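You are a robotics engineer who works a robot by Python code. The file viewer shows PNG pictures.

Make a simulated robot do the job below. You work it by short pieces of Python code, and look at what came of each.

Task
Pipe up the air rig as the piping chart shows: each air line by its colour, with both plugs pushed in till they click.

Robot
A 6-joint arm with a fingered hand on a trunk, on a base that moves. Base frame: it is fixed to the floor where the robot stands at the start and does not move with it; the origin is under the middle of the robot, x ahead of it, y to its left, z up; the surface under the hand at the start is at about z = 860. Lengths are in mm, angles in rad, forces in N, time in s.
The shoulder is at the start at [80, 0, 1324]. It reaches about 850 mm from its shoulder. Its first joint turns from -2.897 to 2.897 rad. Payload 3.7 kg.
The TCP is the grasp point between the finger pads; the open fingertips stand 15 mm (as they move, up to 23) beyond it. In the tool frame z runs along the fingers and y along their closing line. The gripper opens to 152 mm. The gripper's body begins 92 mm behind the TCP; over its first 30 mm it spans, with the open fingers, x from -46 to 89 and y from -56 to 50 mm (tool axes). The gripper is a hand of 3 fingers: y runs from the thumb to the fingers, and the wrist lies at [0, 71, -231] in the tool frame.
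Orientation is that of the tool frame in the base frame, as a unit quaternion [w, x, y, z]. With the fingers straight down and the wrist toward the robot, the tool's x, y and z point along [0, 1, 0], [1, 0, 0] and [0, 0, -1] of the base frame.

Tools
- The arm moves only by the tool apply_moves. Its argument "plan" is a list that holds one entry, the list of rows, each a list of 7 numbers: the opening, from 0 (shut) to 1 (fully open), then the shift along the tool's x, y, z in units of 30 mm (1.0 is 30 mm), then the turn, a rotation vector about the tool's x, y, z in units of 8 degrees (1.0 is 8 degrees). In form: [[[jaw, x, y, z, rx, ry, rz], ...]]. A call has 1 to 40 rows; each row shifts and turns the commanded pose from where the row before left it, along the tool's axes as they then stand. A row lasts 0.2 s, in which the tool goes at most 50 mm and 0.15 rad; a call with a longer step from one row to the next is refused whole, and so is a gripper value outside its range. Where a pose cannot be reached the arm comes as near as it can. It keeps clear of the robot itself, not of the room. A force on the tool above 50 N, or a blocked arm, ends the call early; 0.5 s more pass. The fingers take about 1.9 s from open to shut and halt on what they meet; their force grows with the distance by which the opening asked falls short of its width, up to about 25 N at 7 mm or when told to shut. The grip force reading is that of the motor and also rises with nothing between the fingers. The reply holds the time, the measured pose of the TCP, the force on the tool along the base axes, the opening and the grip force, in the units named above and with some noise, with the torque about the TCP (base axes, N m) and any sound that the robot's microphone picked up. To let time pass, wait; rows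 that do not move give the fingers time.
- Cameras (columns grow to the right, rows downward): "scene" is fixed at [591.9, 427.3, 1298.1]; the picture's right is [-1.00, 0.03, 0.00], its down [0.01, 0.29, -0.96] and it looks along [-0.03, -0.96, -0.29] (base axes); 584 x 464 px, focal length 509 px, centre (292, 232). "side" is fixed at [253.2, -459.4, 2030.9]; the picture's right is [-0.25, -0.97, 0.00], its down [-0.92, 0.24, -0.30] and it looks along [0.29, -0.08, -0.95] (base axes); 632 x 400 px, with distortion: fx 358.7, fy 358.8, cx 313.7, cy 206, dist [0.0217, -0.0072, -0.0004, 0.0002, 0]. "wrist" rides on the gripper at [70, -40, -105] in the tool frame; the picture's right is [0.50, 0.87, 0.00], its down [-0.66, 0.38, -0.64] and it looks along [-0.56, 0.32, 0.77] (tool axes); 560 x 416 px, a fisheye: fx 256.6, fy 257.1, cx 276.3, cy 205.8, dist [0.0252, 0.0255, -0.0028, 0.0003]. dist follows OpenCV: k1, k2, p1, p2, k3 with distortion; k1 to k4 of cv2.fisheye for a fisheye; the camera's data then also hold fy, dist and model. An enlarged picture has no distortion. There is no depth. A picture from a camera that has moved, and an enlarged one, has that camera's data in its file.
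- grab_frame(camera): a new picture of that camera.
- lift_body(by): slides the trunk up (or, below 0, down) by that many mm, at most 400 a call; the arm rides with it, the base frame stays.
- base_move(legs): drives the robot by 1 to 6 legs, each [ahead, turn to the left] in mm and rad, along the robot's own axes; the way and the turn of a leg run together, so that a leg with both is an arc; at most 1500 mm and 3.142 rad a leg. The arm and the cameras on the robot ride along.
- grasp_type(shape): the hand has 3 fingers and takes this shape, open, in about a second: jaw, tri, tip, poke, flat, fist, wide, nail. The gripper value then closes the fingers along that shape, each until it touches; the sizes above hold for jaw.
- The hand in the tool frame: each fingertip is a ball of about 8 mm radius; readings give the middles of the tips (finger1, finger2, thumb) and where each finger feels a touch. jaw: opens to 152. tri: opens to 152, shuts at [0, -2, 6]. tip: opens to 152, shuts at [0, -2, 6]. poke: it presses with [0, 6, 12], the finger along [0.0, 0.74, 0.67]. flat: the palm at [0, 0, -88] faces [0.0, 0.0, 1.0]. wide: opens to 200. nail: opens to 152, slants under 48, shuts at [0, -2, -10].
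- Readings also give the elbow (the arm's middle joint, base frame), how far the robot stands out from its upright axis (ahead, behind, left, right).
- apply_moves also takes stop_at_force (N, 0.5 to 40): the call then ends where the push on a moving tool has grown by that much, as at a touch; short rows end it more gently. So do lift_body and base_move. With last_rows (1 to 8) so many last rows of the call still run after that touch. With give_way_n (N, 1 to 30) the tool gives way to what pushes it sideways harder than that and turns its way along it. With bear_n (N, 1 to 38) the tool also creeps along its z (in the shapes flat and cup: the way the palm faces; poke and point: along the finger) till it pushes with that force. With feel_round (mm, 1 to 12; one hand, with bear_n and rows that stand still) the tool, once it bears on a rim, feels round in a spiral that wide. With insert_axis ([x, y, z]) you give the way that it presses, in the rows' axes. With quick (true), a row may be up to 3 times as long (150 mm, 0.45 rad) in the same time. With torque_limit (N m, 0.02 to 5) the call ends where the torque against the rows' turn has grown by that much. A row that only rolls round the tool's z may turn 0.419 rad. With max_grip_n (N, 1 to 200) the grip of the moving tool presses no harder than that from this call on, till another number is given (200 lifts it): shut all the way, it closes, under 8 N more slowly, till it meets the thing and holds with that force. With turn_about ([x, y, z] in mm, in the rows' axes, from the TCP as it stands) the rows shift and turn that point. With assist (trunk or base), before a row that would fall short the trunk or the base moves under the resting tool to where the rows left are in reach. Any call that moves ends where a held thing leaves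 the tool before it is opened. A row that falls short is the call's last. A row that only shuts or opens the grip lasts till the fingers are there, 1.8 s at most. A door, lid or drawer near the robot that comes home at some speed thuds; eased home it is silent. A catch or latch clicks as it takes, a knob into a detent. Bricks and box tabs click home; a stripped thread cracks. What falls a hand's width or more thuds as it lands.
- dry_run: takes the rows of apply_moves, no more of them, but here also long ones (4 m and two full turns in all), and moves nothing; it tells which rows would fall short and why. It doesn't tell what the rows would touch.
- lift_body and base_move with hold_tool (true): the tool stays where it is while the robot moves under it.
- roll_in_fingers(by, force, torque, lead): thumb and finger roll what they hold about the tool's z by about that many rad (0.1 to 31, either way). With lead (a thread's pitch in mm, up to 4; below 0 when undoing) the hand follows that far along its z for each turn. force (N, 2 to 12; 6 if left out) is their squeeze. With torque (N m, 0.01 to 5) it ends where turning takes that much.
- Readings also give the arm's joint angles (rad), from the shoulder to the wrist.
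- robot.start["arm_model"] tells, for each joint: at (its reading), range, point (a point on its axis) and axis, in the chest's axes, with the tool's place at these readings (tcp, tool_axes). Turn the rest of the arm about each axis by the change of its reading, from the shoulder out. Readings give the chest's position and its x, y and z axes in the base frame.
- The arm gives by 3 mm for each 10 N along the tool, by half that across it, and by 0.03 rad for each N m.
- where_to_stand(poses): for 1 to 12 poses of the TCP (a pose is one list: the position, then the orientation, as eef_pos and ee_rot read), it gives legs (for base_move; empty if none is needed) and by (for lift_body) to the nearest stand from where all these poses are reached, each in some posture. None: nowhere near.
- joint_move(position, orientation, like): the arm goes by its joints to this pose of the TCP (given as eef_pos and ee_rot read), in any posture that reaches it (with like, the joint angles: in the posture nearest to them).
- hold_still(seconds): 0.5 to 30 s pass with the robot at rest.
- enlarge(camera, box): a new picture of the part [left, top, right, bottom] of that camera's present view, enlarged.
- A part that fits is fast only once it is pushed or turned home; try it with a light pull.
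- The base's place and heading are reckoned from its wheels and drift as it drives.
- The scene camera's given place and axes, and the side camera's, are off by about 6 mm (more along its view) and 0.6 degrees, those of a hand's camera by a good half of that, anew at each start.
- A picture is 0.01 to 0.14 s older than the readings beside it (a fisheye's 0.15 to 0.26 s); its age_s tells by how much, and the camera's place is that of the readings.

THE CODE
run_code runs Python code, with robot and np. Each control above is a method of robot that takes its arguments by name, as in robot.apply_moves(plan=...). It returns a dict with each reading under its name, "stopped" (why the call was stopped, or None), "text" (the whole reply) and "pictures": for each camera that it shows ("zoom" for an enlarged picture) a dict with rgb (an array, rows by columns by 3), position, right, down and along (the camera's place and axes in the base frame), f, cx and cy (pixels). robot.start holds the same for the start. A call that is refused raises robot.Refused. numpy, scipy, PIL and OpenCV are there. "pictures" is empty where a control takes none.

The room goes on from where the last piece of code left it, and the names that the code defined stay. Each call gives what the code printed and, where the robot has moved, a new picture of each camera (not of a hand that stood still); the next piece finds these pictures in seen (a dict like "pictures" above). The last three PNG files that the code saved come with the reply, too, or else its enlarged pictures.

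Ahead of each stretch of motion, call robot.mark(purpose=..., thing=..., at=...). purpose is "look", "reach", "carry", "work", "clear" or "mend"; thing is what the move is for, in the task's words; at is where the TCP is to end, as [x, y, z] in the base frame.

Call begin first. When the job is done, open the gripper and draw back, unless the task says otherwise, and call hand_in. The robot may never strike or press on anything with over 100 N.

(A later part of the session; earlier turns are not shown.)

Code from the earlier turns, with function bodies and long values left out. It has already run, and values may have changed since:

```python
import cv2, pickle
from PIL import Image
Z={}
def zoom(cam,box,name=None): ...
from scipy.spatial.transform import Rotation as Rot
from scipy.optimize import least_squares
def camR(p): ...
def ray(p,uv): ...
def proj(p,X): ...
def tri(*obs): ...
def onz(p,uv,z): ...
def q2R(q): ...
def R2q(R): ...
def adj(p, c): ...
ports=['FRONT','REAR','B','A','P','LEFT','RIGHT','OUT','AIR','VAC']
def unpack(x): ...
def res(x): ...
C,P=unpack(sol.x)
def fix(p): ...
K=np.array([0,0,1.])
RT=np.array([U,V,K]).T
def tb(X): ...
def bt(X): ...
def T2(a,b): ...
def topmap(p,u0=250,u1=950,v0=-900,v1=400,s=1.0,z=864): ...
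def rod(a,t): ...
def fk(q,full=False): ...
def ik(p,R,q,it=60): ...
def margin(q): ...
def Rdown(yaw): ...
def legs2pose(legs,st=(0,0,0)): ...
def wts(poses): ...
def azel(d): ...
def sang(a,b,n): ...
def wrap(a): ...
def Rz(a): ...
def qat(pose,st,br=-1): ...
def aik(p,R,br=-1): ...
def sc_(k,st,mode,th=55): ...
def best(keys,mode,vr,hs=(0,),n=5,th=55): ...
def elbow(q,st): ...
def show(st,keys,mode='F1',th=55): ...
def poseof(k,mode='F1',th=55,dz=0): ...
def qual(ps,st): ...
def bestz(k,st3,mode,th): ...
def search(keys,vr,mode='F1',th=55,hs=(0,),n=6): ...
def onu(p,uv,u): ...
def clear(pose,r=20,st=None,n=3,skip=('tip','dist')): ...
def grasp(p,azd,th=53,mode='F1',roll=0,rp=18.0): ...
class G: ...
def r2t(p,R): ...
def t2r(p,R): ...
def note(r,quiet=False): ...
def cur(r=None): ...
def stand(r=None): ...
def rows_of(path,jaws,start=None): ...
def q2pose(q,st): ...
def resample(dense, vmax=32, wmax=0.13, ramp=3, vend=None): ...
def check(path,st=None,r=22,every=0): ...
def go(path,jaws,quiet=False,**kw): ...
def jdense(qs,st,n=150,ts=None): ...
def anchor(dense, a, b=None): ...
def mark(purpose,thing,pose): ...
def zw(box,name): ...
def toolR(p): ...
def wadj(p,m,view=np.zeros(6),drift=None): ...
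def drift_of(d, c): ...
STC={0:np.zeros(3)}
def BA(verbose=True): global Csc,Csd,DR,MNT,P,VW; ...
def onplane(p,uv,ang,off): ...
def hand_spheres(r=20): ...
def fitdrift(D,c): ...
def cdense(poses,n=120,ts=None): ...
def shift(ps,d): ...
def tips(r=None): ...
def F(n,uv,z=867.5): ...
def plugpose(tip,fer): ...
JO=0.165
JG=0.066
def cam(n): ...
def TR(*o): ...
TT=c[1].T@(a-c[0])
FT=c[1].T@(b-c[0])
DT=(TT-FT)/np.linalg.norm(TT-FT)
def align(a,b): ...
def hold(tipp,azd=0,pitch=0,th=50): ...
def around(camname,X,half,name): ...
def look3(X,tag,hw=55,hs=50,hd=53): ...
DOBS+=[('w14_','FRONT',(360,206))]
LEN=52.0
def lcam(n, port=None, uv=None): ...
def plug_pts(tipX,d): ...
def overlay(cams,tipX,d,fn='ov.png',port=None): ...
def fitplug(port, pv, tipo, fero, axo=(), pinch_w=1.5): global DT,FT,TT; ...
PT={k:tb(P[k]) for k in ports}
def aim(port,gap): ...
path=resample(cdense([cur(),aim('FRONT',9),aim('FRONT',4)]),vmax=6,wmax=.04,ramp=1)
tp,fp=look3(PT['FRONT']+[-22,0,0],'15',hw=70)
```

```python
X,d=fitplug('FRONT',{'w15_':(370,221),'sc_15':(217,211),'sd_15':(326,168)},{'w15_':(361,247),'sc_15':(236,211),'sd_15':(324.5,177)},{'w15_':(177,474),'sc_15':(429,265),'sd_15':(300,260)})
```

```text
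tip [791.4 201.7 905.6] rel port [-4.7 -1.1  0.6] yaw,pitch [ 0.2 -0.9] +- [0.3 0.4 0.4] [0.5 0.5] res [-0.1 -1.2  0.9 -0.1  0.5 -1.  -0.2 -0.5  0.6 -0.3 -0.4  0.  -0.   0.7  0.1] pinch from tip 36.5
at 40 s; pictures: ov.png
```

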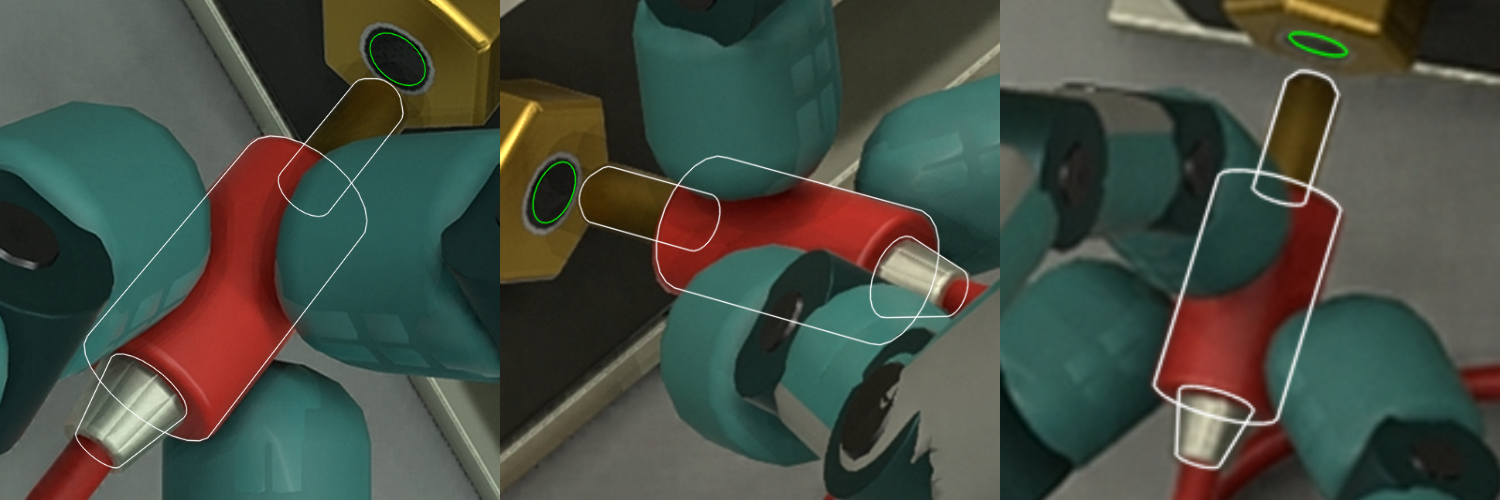

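```python
c=cur();c_pre=c;rel=X-PT['FRONT']
path=[shift(c,[du,0.9*min(1,du/2),-0.3*min(1,du/2)]) for du in (1.5,3,4.5,6,8,10,12,14,16,18)]
r=go(path,JG,stop_at_force=3);print(r['text']);print('moved',cur()[0]-c_pre[0])
tp,fp=look3(PT['FRONT']+[-15,0,0],'16',hw=70)
```

```text
t 42.2 stop stopped in row 9: the force on the tool changed by as much as was asked; the commanded pose now lies on the row's line, as far along as the tool got tcp [767.  204.3 916.5] F [-0.9 -0.2 -0.7] w 14.4 gf 3.6 q [-46.  28.  81.  22. -72.  68.]
{'touch': [None, [-11.8, 2.5, 7.1], [-5.3, -11.1, 7.5]], "joints allow a turn about the tool's z of": [1.222, -4.538], 'stopped in row 9': "the force on the tool changed by as much as was asked; the commanded pose now lies on the row's line, as far along as the tool got"}
t: 42.2
eef_pos: [779.6, -134.8, 916.5]
ee_rot: [0.192, 0.901, 0.059, 0.384]
force: [-0.9, 0.2, -0.7]
wrist_torque: [0.03, 0.03, -0.03]
grip_width: 14.4
grip_force: 3.6
shape: jaw
fingertips: [[7.6, 5.4, 3.6], [-14.3, 8.4, 5.7], [-0.9, -14.7, 6.2]]
touch: [-, [-11.8, 2.5, 7.1], [-5.3, -11.1, 7.5]]
joint angles: [-0.798, 0.487, 0.0, 1.415, 0.38, -1.255, 1.185]
elbow: [347.2, -134.3, 1037.1]
joints allow a turn about the tool's z of: [1.222, -4.538]
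trunk travel left (down, up): [-684.0, 156.0]
robot x, y, heading: [104.0, -78.7, -0.781]
stands out: [540.0, 268.0, 504.0, 304.0]
chest position: [102.9, -81.5, 1324.3]
chest axes: [[0.7084, -0.7058, 0.0002], [0.7058, 0.7084, 0.0], [-0.0001, 0.0001, 1.0]]
stopped in row 9: the force on the tool changed by as much as was asked; the commanded pose now lies on the row's line, as far along as the tool got
moved [11.8  2.3 -2.2]
at 42 s; pictures: scene, wrist, side, 139_zoom.png, 141_zoom.png, 143_zoom.png
```

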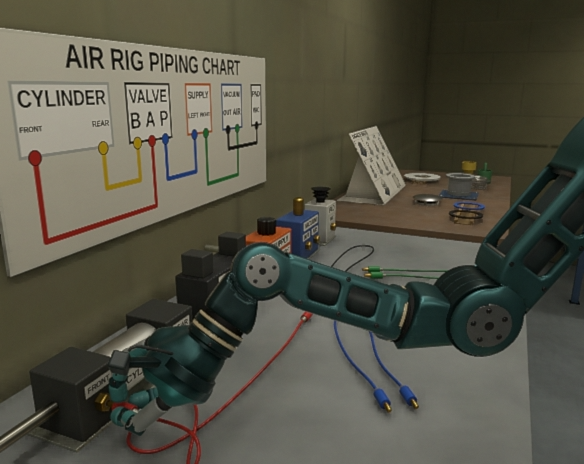

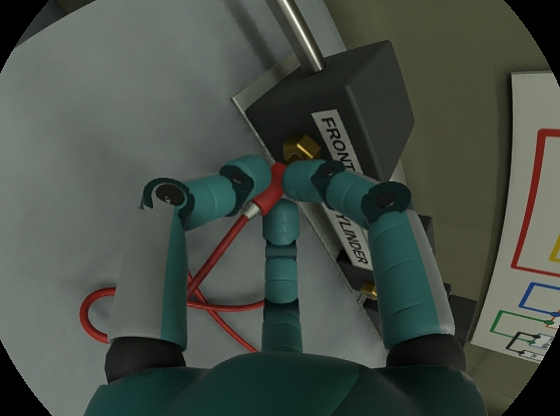

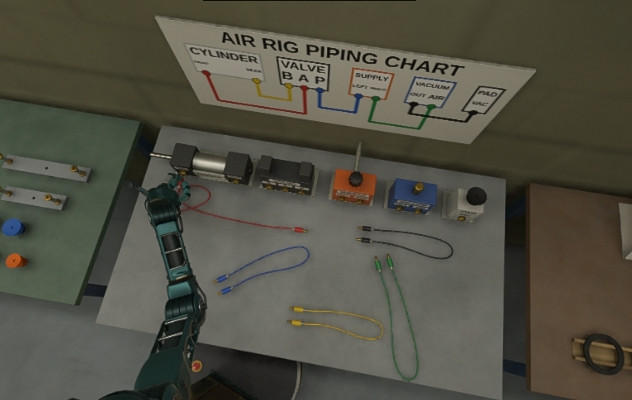

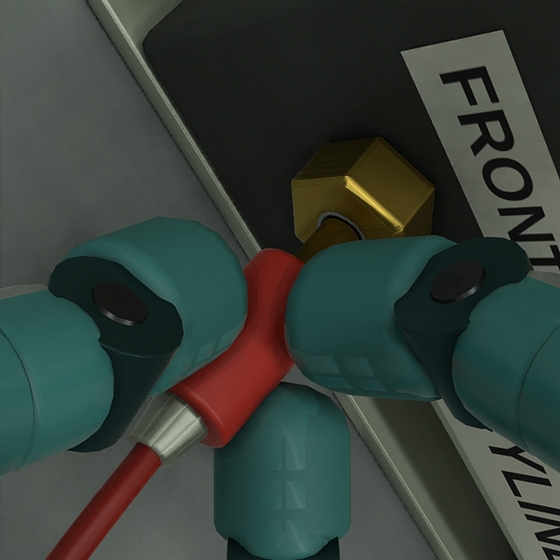

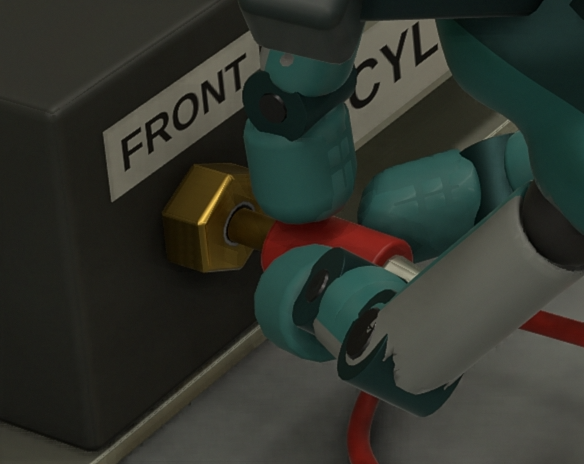

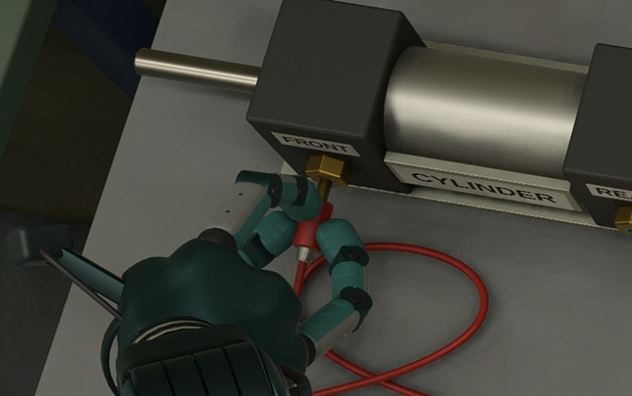

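```python
def ppx(n,port,ref=None): return tuple(proj(cam(n),P[port])[0])
print([ppx(n,'FRONT') for n in ('w16_','sc_16','sd_16')])
X,d=fitplug('FRONT',{'w16_':(338,235),'sc_16':None,'sd_16':None},{},{'w16_':(147,448),'sd_16':(302,262)},axo=[('sc_16',(251,228)),('sd_16',(324,190)),('w16_',(320,246)),('sc_16',(402,273))])
```

```text
[(np.float64(332.47587374773553), np.float64(233.3745045788504)), (np.float64(240.05551356963724), np.float64(221.62248337110077)), (np.float64(325.74742561954963), np.float64(179.08607519798667))]
tip [798.8 203.  904.1] rel port [ 2.7  0.1 -1. ] yaw,pitch [-0.7 -0.3] +- [0.4 0.6 0.7] [1.  1.2] res [ 0.8  1.4 -0.8 -1.6 -0.6 -0.7  1.2 -1.3  0.   0.4  0.1] pinch from tip 32.3
at 42 s; pictures: ov.png
```

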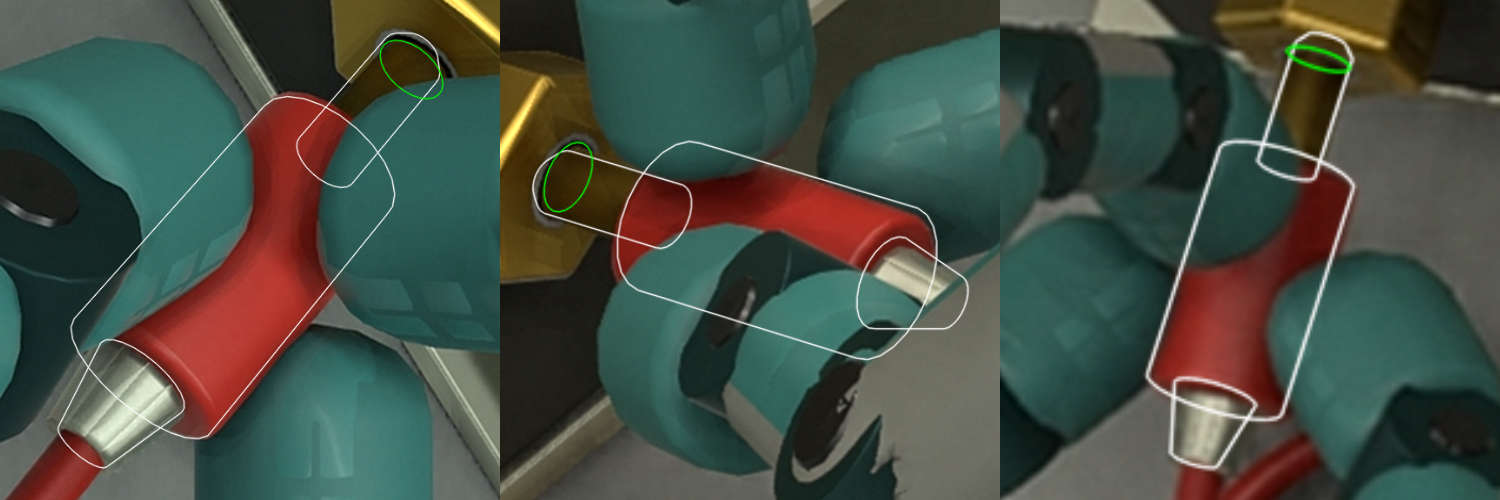

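```python
JG=0.03
def rel_rows(ds,jaw,c=None):
    c=c or cur();return rows_of([shift(c,d) for d in ds],jaw,start=c)
r=note(robot.apply_moves(plan=[rel_rows([[0,0,.9],[0,0,.9]],JG)],max_grip_n=8));print(r['fingertips'])
c1=cur()
r=note(robot.apply_moves(plan=[rel_rows([[1.5,0,0],[3,0,0],[3,0,0],[3,0,0],[3,0,0]],JG)]));print(r['fingertips'],tb(r['mean force']),cur()[0]-c_pre[0])
around('wrist',PT['FRONT']+[-15,0,0],70,'w17_');around('scene',PT['FRONT']+[-15,0,0],50,'sc_17')
```

```text
t 43.1 stop None tcp [765.6 204.2 918.6] F [ 0.  -0.1 -0.3] w 14.9 gf 3.8 q [-46.  28.  81.  22. -72.  68.]
{'touch': [None, [-12.1, 1.4, 7.5], [-4.7, -11.6, 7.2]], "joints allow a turn about the tool's z of": [1.222, -4.538]}
[[8.2, 3.4, 2.4], [-14.3, 8.4, 5.7], [-0.9, -14.7, 6.2]]
t 44.6 stop None tcp [767.1 203.6 919.3] F [-2.   1.  -0.1] w 14.8 gf 3.7 q [-45.  28.  81.  22. -72.  68.]
{'mean force': [-1.66, 1.11, -0.21], 'touch': [None, [-11.8, 1.6, 6.9], [-4.4, -10.9, 6.7]], "joints allow a turn about the tool's z of": [1.222, -4.538]}
[[5.4, 3.4, 3.4], [-14.3, 8.4, 5.7], [-0.9, -14.7, 6.2]] [-2.   0.3 -0.2] [11.9  1.6  0.6]
at 45 s; pictures: scene, wrist, side, 148_zoom.png, 150_zoom.png
```

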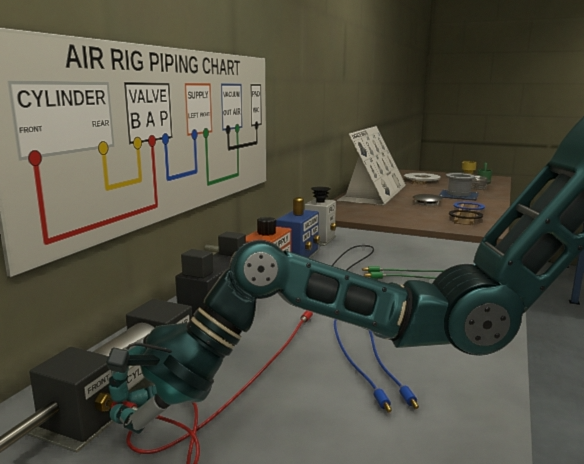

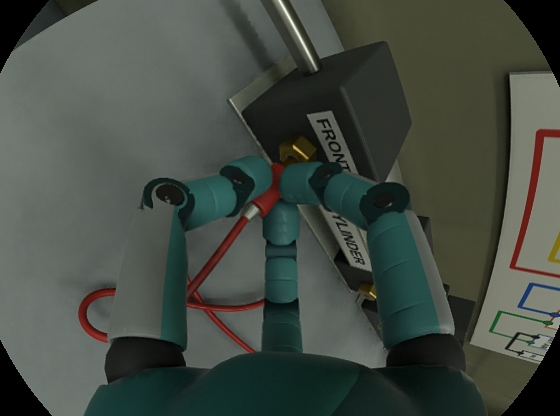

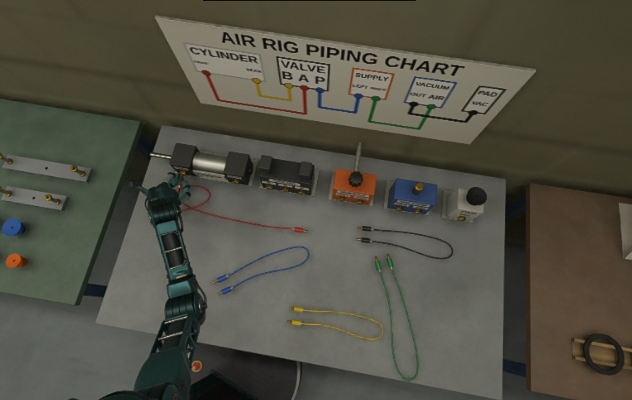

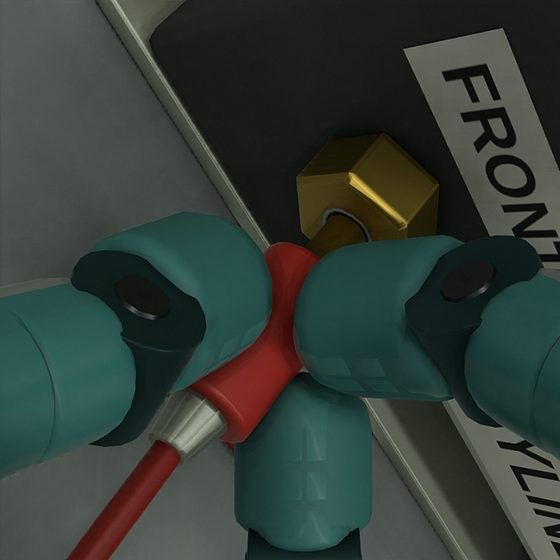

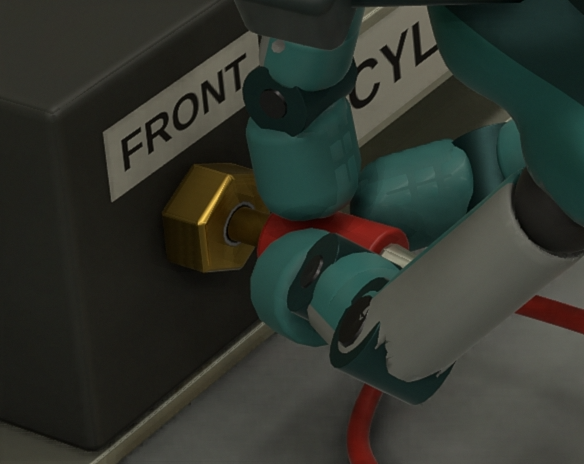

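```python
around('side',PT['FRONT']+[-15,0,0],53,'sd_17')
X,d=fitplug('FRONT',{'w17_':(343,230),'sc_17':(240,222.5),'sd_17':None},{},{'w17_':(165,447)},axo=[('sc_17',(250,225)),('w17_',(322,242)),('sc_17',(396,256))])
print(tips(),cur()[0],np.degrees(Rot.from_matrix(cur()[1]@c_pre[1].T).as_rotvec()))
```

```text
tip [798.1 205.4 906.7] rel port [1.9 2.5 1.6] yaw,pitch [-0.3 -4.7] +- [0.7 1.3 1.4] [2.1 2.3] res [ 0.7  0.6 -0.6  1.  -0.8  0.2 -1.   2. ] pinch from tip 31.4
[[773.8 203.6 922.1]
 [766.9 189.1 909.4]
 [766.4 215.8 909. ]] [767.1 203.6 919.3] [ 0.  -0.1  0. ]
at 45 s; pictures: ov.png
```

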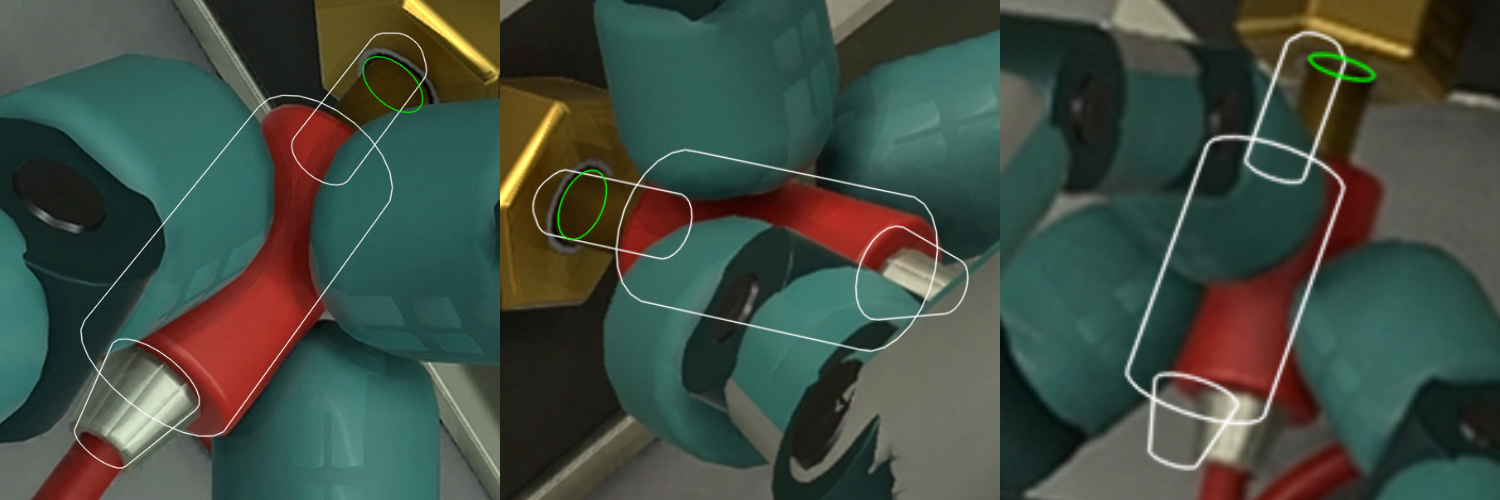

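```python
def panels(items,fn='pan.png',gain=1.5):
    ims=[]
    for n,(cx,cy),h in items:
        im=np.clip(Z[n]['rgb'].astype(float)*gain,0,255).astype(np.uint8);s=260/h
        M=np.array([[s,0,260-cx*s],[0,s,260-cy*s]]);o=cv2.warpAffine(im,M,(520,520),flags=cv2.INTER_CUBIC)
        stp=10 if h<75 else 20 if h<130 else 50
        for x in range(int(np.ceil((cx-h)/stp))*stp,int(cx+h),stp):
            for y in range(int(np.ceil((cy-h)/stp))*stp,int(cy+h),stp): cv2.circle(o,(int(round(260+(x-cx)*s)),int(round(260+(y-cy)*s))),1,(0,255,255),-1)
            cv2.putText(o,str(x),(int(260+(x-cx)*s)-11,12),0,.38,(255,255,255),1)
        for y in range(int(np.ceil((cy-h)/stp))*stp,int(cy+h),stp): cv2.putText(o,str(y),(1,int(260+(y-cy)*s)+4),0,.38,(255,255,255),1)
        ims.append(o)
    Image.fromarray(np.hstack(ims)).save(fn)
panels([('sc_16',(320,250),110),('sc_17',(320,250),110),('sd_17',(315,220),60)])
```

```text
at 45 s; pictures: pan.png
```

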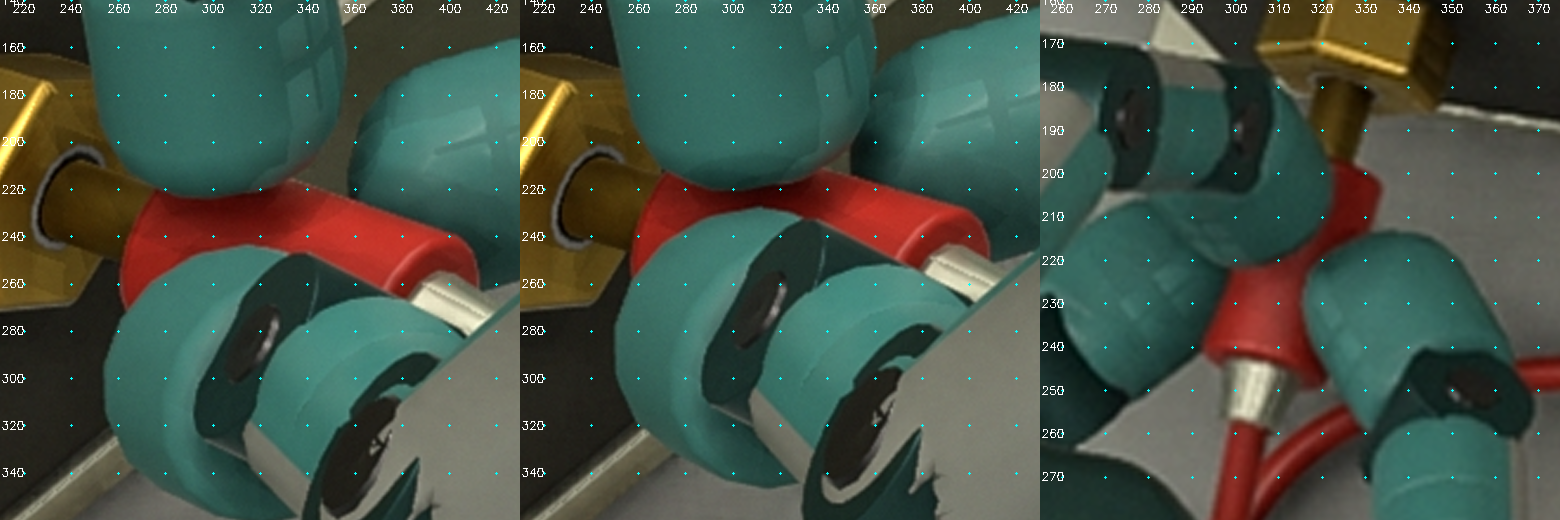

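```python
r=note(robot.apply_moves(plan=[rel_rows([[0,-.2,-1.5],[0,-.3,-2.8],[0,-.3,-2.8],[0,-.3,-2.8]],JG)]));print(r['fingertips'],tb(r['mean force']))
JG=0
r=note(robot.apply_moves(plan=[rel_rows([[0,0,0]]*3,JG)],max_grip_n=10));print(r['fingertips'],tb(r['mean force']),tips())
around('wrist',PT['FRONT']+[-15,0,0],70,'w18_');around('scene',PT['FRONT']+[-15,0,0],50,'sc_18');around('side',PT['FRONT']+[-15,0,0],53,'sd_18')
panels([('w18_',(270,330),170),('sc_18',(320,250),110),('sd_18',(315,220),60)])
```

```text
t 45.9 stop None tcp [768.  203.2 917. ] F [-1.4 -0.1  0.5] w 13.7 gf 3.5 q [-45.  28.  80.  22. -72.  67.]
{'mean force': [-1.33, 0.6, 0.45], 'touch': [None, [-12.3, 2.1, 7.1], [-3.7, -10.0, 7.0]], "joints allow a turn about the tool's z of": [1.222, -4.538]}
[[7.3, 4.1, 4.7], [-14.3, 8.4, 5.7], [-0.9, -14.7, 6.2]] [-1.5 -0.   0.5]
t 47.0 stop None tcp [768.1 203.3 916.8] F [-0.5  0.6  1.1] w 13.4 gf 4.6 q [-45.  28.  80.  22. -72.  67.]
{'mean force': [-1.58, 0.59, 0.51], 'touch': [None, [-11.9, 2.2, 7.0], [-3.7, -10.0, 6.6]], "joints allow a turn about the tool's z of": [1.222, -4.538]}
[[7.3, 4.1, 4.7], [-14.3, 8.4, 5.7], [-0.9, -14.7, 6.2]] [-1.7 -0.1  0.5] [[777.1 203.7 920.4]
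 [767.9 188.8 906.9]
 [767.4 215.5 906.5]]
at 47 s; pictures: scene, wrist, side, pan.png
```

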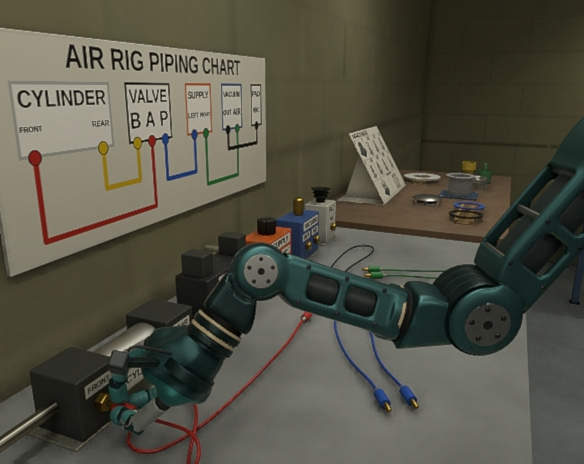

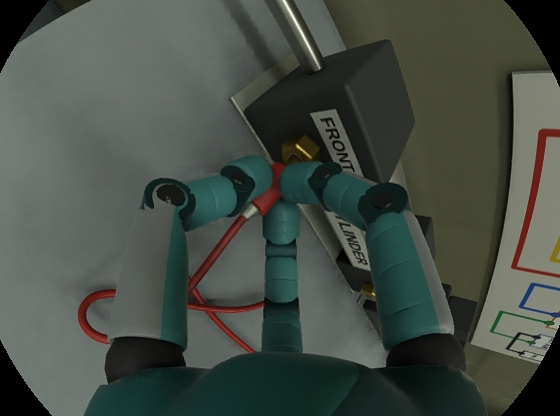

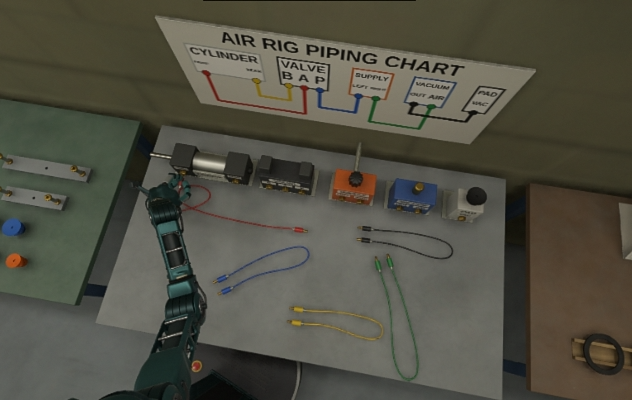

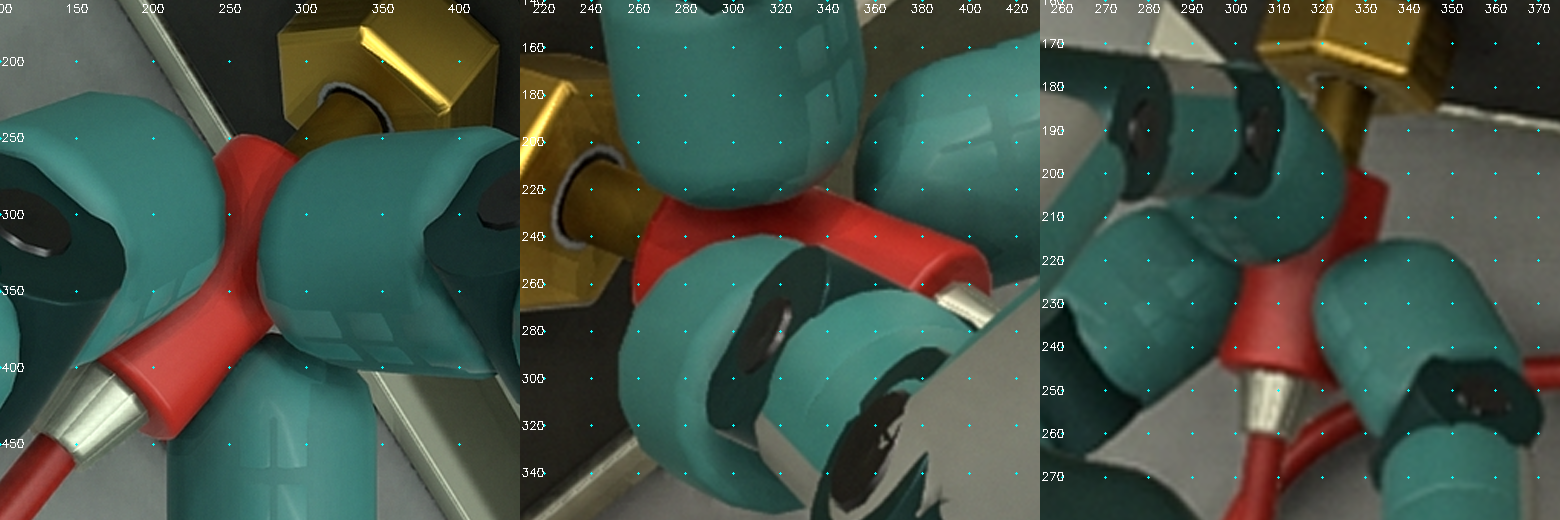

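```python
mark('mend','red air line plug, set down and regrip harder',hold([755,208,867.5]))
r=note(robot.apply_moves(plan=[rel_rows([[-1.5,0,0],[-3,0,0],[-3,0,0],[-3,0,0],[-3,0,0]],JG)]));print(r['fingertips'],tb(r['mean force']))
around('scene',PT['FRONT']+[-15,0,0],50,'sc_19');around('side',PT['FRONT']+[-15,0,0],53,'sd_19');around('wrist',PT['FRONT']+[-15,0,0],70,'w19_')
panels([('w19_',(270,330),170),('sc_19',(320,250),110),('sd_19',(315,220),60)])
z=zoom('side',[120,165,260,255],'sd_loop');Image.fromarray(z['rgb']).save('loop.png')
```

```text
t 48.5 stop None tcp [765.1 203.7 916.2] F [0.2 0.2 0.1] w 12.5 gf 5.0 q [-46.  28.  81.  22. -72.  68.]
{'mean force': [0.01, -0.22, 0.08], 'touch': [None, [-12.0, 2.6, 8.3], [-3.9, -9.2, 7.1]], "joints allow a turn about the tool's z of": [1.222, -4.538]}
[[7.3, 4.1, 4.7], [-14.3, 8.4, 5.7], [-0.6, -13.9, 6.1]] [ 0.1 -0.2  0.1]
at 48 s; pictures: scene, wrist, side, pan.png, loop.png
```

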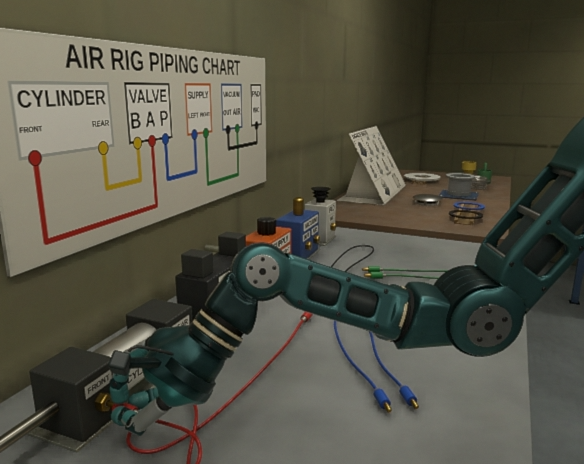

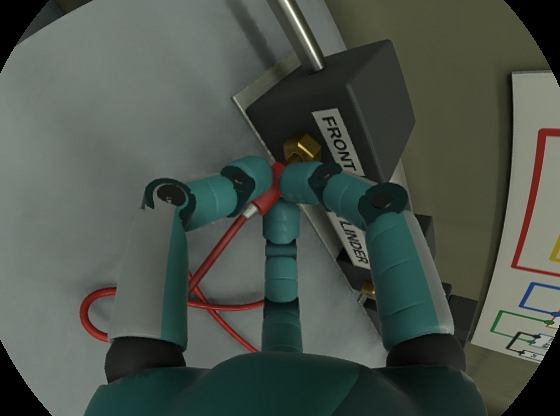

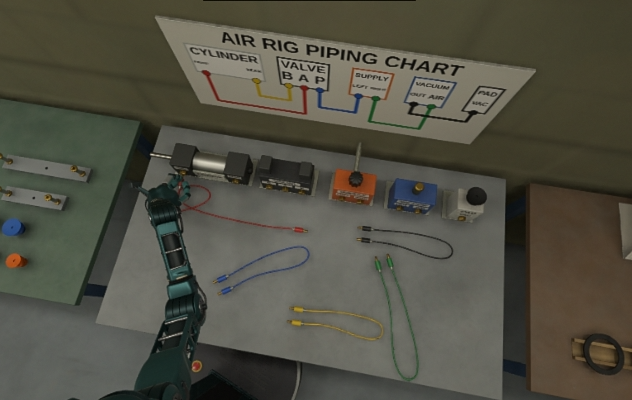

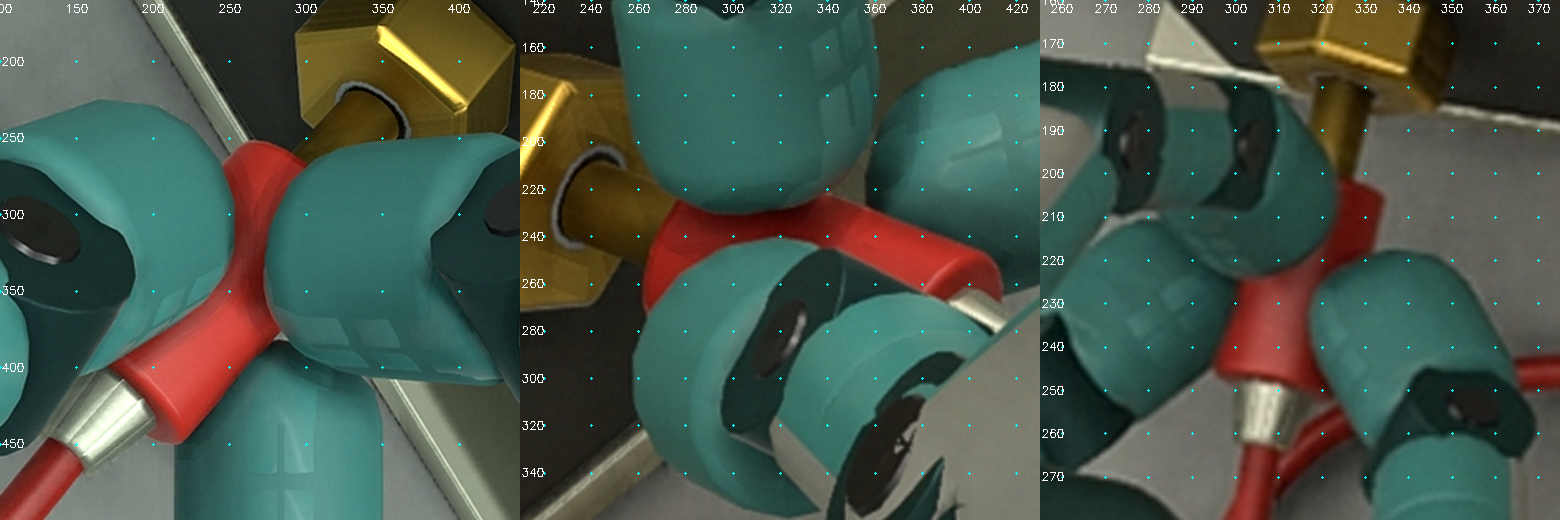

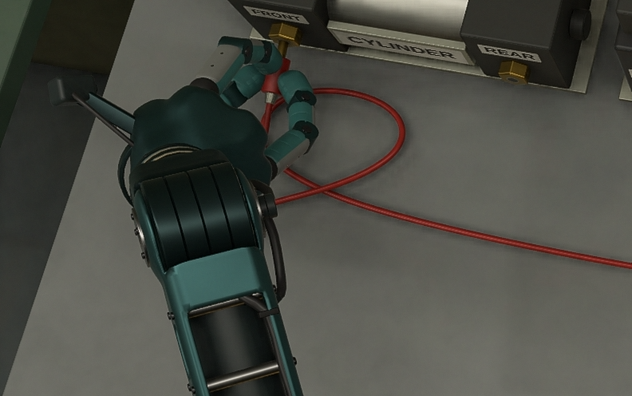

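```python
c=cur();print(tips())
tp=tips();pm=(tp[1]+tp[2])/2
tgt=np.array([728,230,870.5]);dd=tgt-pm
path=resample(cdense([c,shift(c,[-10,0,0]),shift(c,[dd[0]*.8,dd[1]*.6,-10]),shift(c,[dd[0],dd[1],dd[2]+8])]),vmax=9,ramp=1)
path+=[shift(c,[dd[0],dd[1],dd[2]+k]) for k in (5,2.5,0.5,-1)]
check(path,r=15)
r=go(path,JG,stop_at_force=3);print(tips())
Xc=tips()[1:].mean(0)
around('wrist',Xc,80,'w20_');around('scene',Xc,50,'sc_20');around('side',Xc,53,'sd_20')
```

```text
[[774.  204.1 919.8]
 [764.9 189.2 906.3]
 [764.8 215.4 906.5]]
rows 12 qmin [-51.  23.  80.  19. -72.  68.] qmax [-46.  27.  85.  22. -65.  72.] max dq 2.0 margin 42.7 clear (6.2, 'table', 'thdj') 11
t 52.4 stop stopped in row 12: the force on the tool changed by as much as was asked; the commanded pose now lies on the row's line, as far along as the tool got tcp [728.1 229.5 882. ] F [ 0.3 -0.6  0.6] w 12.6 gf 6.7 q [-51.  23.  81.  19. -66.  71.]
{'touch': [None, [-12.4, 2.8, 7.5], [-4.0, -10.0, 7.3]], "joints allow a turn about the tool's z of": [1.047, -4.712], 'stopped in row 12': "the force on the tool changed by as much as was asked; the commanded pose now lies on the row's line, as far along as the tool got"}
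[[731.8 229.  885.4]
 [728.9 215.7 872.1]
 [727.7 241.2 872.3]]
at 52 s; pictures: scene, wrist, side, 174_zoom.png, 176_zoom.png, 178_zoom.png
```

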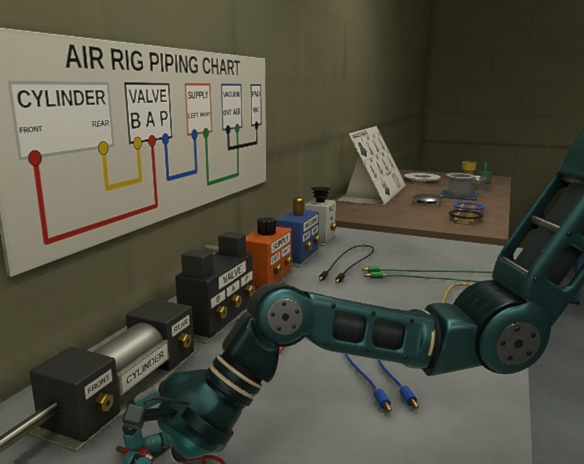

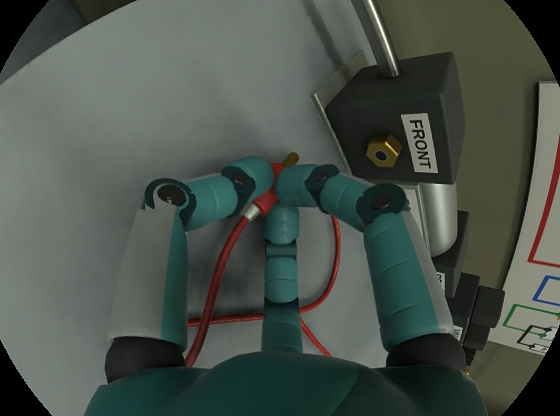

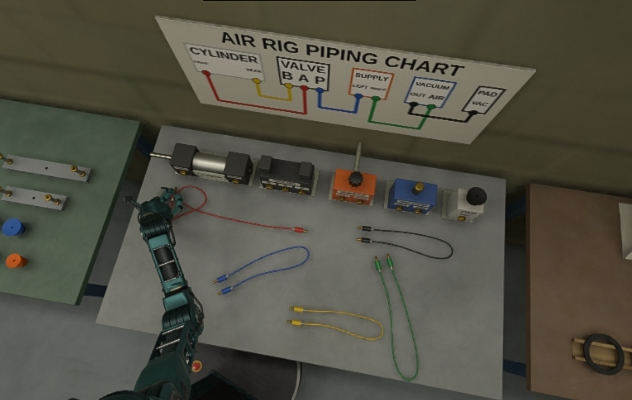

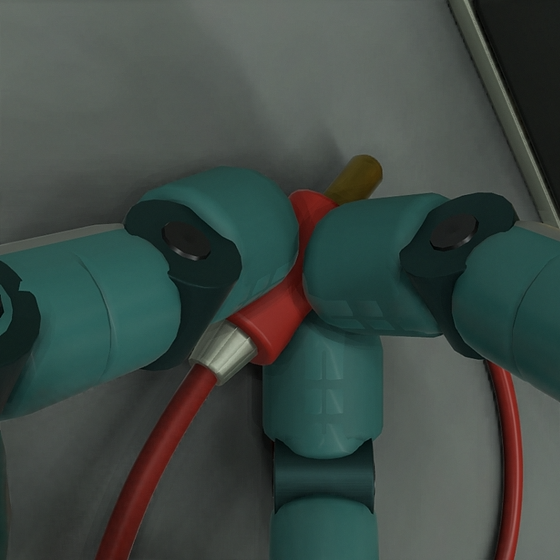

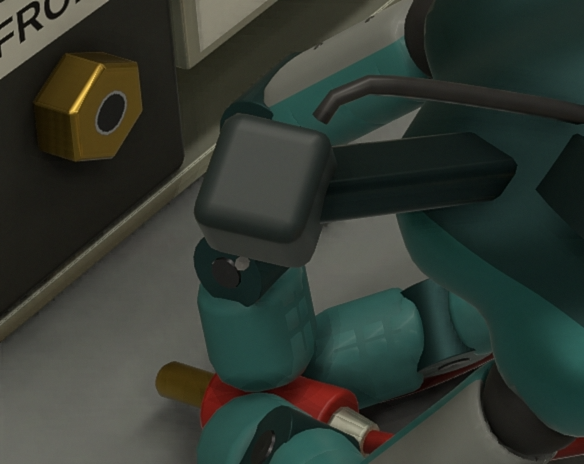

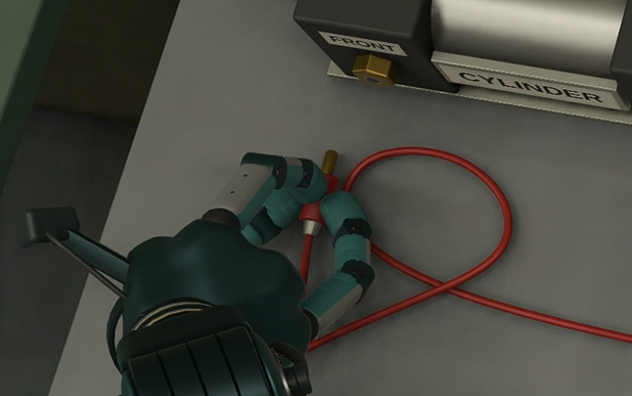

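```python
for uv in [(380,155),(358,170),(347,188),(373,245),(400,266),(450,289)]: print(F('sd_20',uv,862))
w=cam('w20_');print(tb(onz(w,(490,362),862)),tb(onz(w,(512,470),862)))
print('tip',TR(('w20_',(368,166)),('sd_20',(332,152)),('sc_20',(161,380))),'fer',TR(('w20_',(204,376)),('sd_20',(309,235)),('sc_20',(366,436))))
```

```text
[764.9 205.1 862. ]
[753.7 215.2 862. ]
[741.8 218.4 862. ]
[710.8 193.9 862. ]
[701.2 175.1 862. ]
[692.7 143.  862. ]
[770.1 161.8 862. ] [759.4 131.8 862. ]
tip (array([760.7, 230.6, 868. ]), [1.5, 0.5, 1.6]) fer (array([708.8, 228.9, 869.1]), [1.3, 0.3, 1.6])
at 52 s; pictures: none, as the robot has not moved
```

```python
c=cur()
r=go([shift(c,d) for d in ([0,1,3],[0,7,5],[0,16,5],[0,22,3.5],[0,24,1.5])],JG,quiet=True)
c=cur()
r=go([shift(c,[0,0,-d]) for d in (1.5,3,4,5)],JG,stop_at_force=3);print(tips())
Xc=tips()[1:].mean(0)
around('wrist',Xc,80,'w21_');around('side',Xc,53,'sd_21')
```

```text
t 55.1 stop stopped in row 4: the force on the tool changed by as much as was asked; the commanded pose now lies on the row's line, as far along as the tool got tcp [728.5 254.5 883.4] F [-0.3  0.5  2. ] w 12.2 gf 6.4 q [-54.  26.  77.  17. -64.  74.]
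{'touch': [None, [-12.3, 2.3, 6.5], [-4.4, -9.4, 6.6]], "joints allow a turn about the tool's z of": [1.047, -4.712], 'stopped in row 4': "the force on the tool changed by as much as was asked; the commanded pose now lies on the row's line, as far along as the tool got"}
[[733.2 254.3 885.9]
 [728.9 242.1 873.5]
 [728.4 266.8 874.2]]
at 55 s; pictures: scene, wrist, side, 183_zoom.png, 185_zoom.png
```

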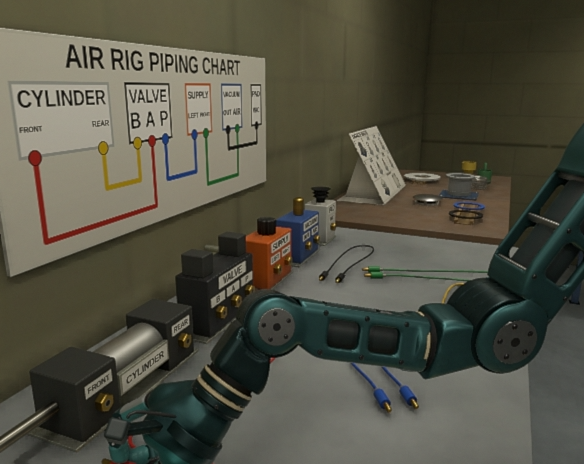

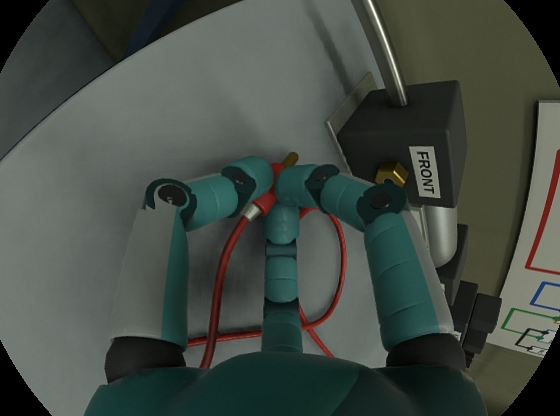

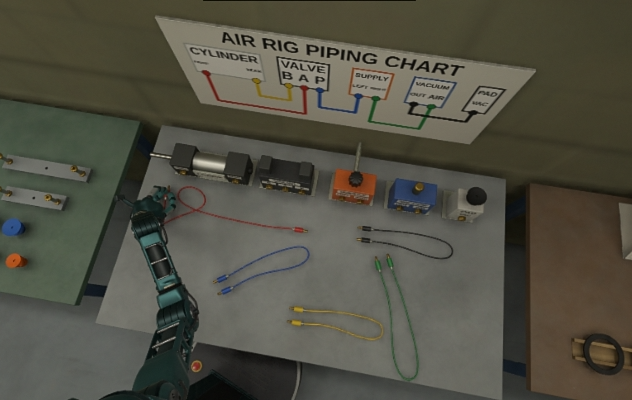

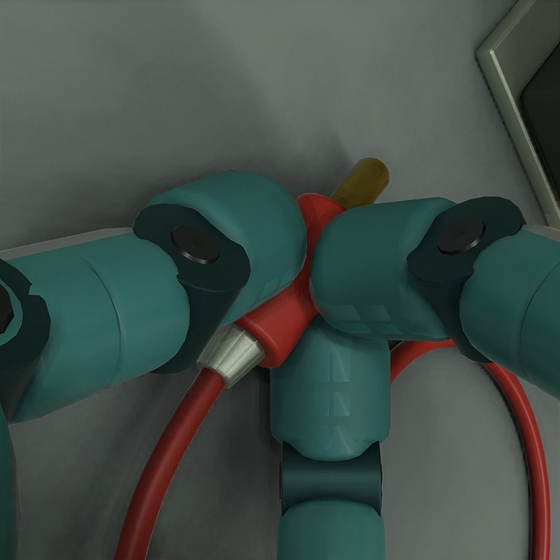

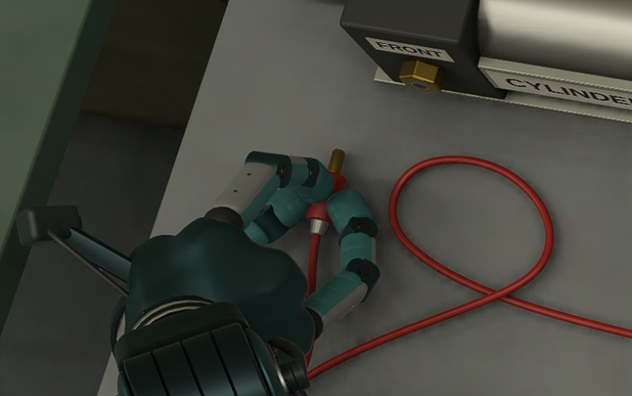

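```python
a,_=TR(('w21_',(376,169)),('sd_21',(338,151)));b,_=TR(('w21_',(211,378)),('sd_21',(317,233)));print(a,b)
tip,f,azr=plugpose(a,b);pin=tip-f*37;pin[2]=869.3;print(azr,pin)
GP=grasp(pin,azr,56,rp=16);print(clear(shift(GP,[0,0,1.9]),r=20.5))
c=cur();r=go([c,c],JO,quiet=True)
path=resample(cdense([cur(),shift(GP,[0,0,5])]),vmax=3,wmax=.04,ramp=1)+[shift(GP,[0,0,d]) for d in (3,1.5,0.3,-.7)]
r=go(path,JO,stop_at_force=3);print(tips())
around('wrist',pin,80,'w22_');around('side',pin,53,'sd_22')
```

```text
[760.  254.1 871.3] [709.3 251.8 870. ]
2.6466766486524747 [723.  252.4 869.3]
[(4.6, 'table', 'thdj'), (60.5, 'hexFRONT', 'f1tip'), (63.9, 'capF', 'f1tip')]
t 59.0 stop stopped in row 7: the force on the tool changed by as much as was asked; the commanded pose now lies on the row's line, as far along as the tool got tcp [723.  252.9 881.8] F [ 0.6 -0.3  1.5] w 25.5 gf 0.0 q [-54.  22.  80.  16. -58.  71.]
{'touch': [None, None, [-5.4, -21.9, 14.6]], "joints allow a turn about the tool's z of": [0.873, -4.887], 'stopped in row 7': "the force on the tool changed by as much as was asked; the commanded pose now lies on the row's line, as far along as the tool got"}
[[739.4 253.8 895.2]
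 [723.7 234.9 869.5]
 [721.8 270.2 870.3]]
at 59 s; pictures: scene, wrist, side, 190_zoom.png, 192_zoom.png
```

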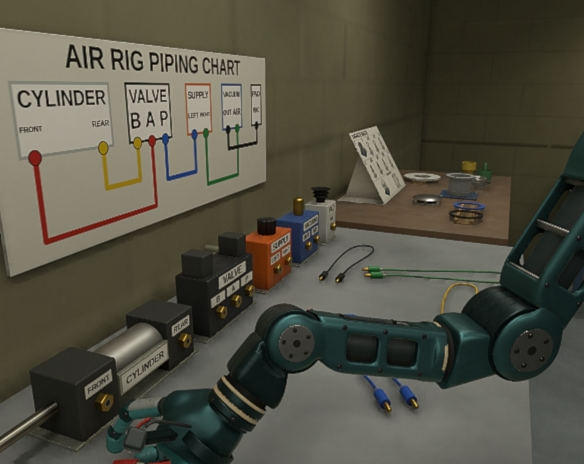

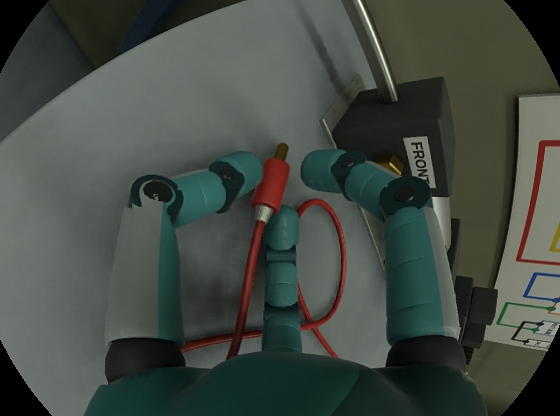

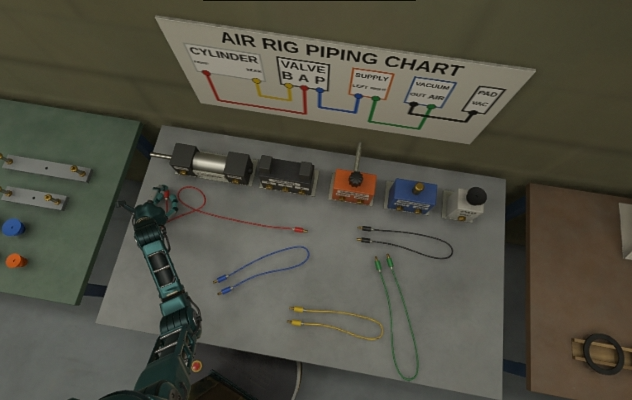

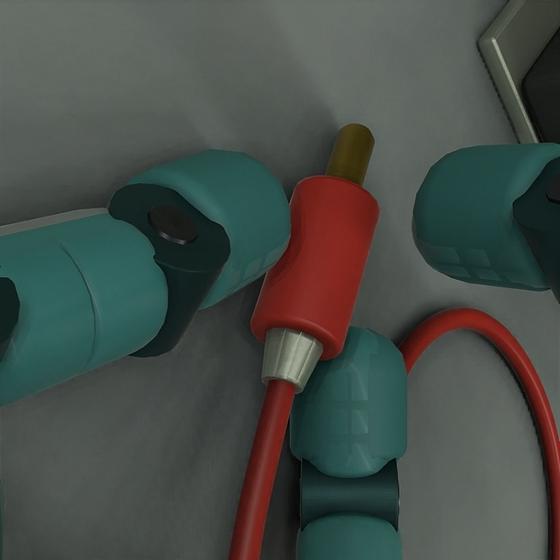

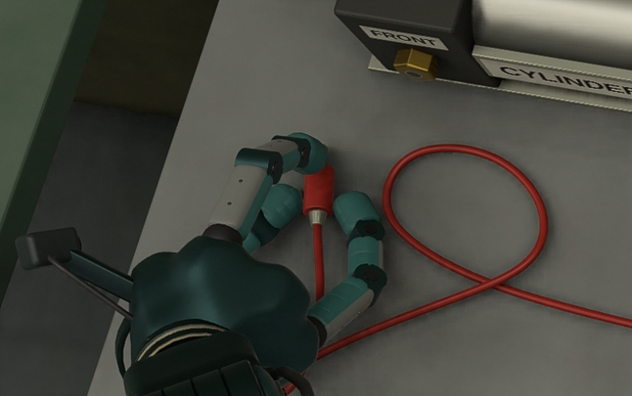

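```python
w=cam('w22_');a=tb(onz(w,(358,133),867.5));b=tb(onz(w,(284,385),867.5));print(a,b,np.linalg.norm(a-b))
print(TR(('w22_',(284,385)),('sd_22',(317,224))),F('sd_22',(317,224)),F('sd_22',(321,168)))
tip,f,azr=plugpose(a,b);pin=tip-f*37;pin[2]=869.3;print(azr,pin)
overlay({n:cam(n) for n in ('w22_','sd_22')},tip,f)
```

```text
[757.  260.3 867.5] [711.9 239.8 867.5] 49.48491715827323
(array([707.2, 245.6, 875.2]), [0.4, 0.4]) [708.8 249.1 867.5] [742.1 256.8 867.5]
24.439082348655706 [723.3 245.  869.3]
at 59 s; pictures: ov.png
```

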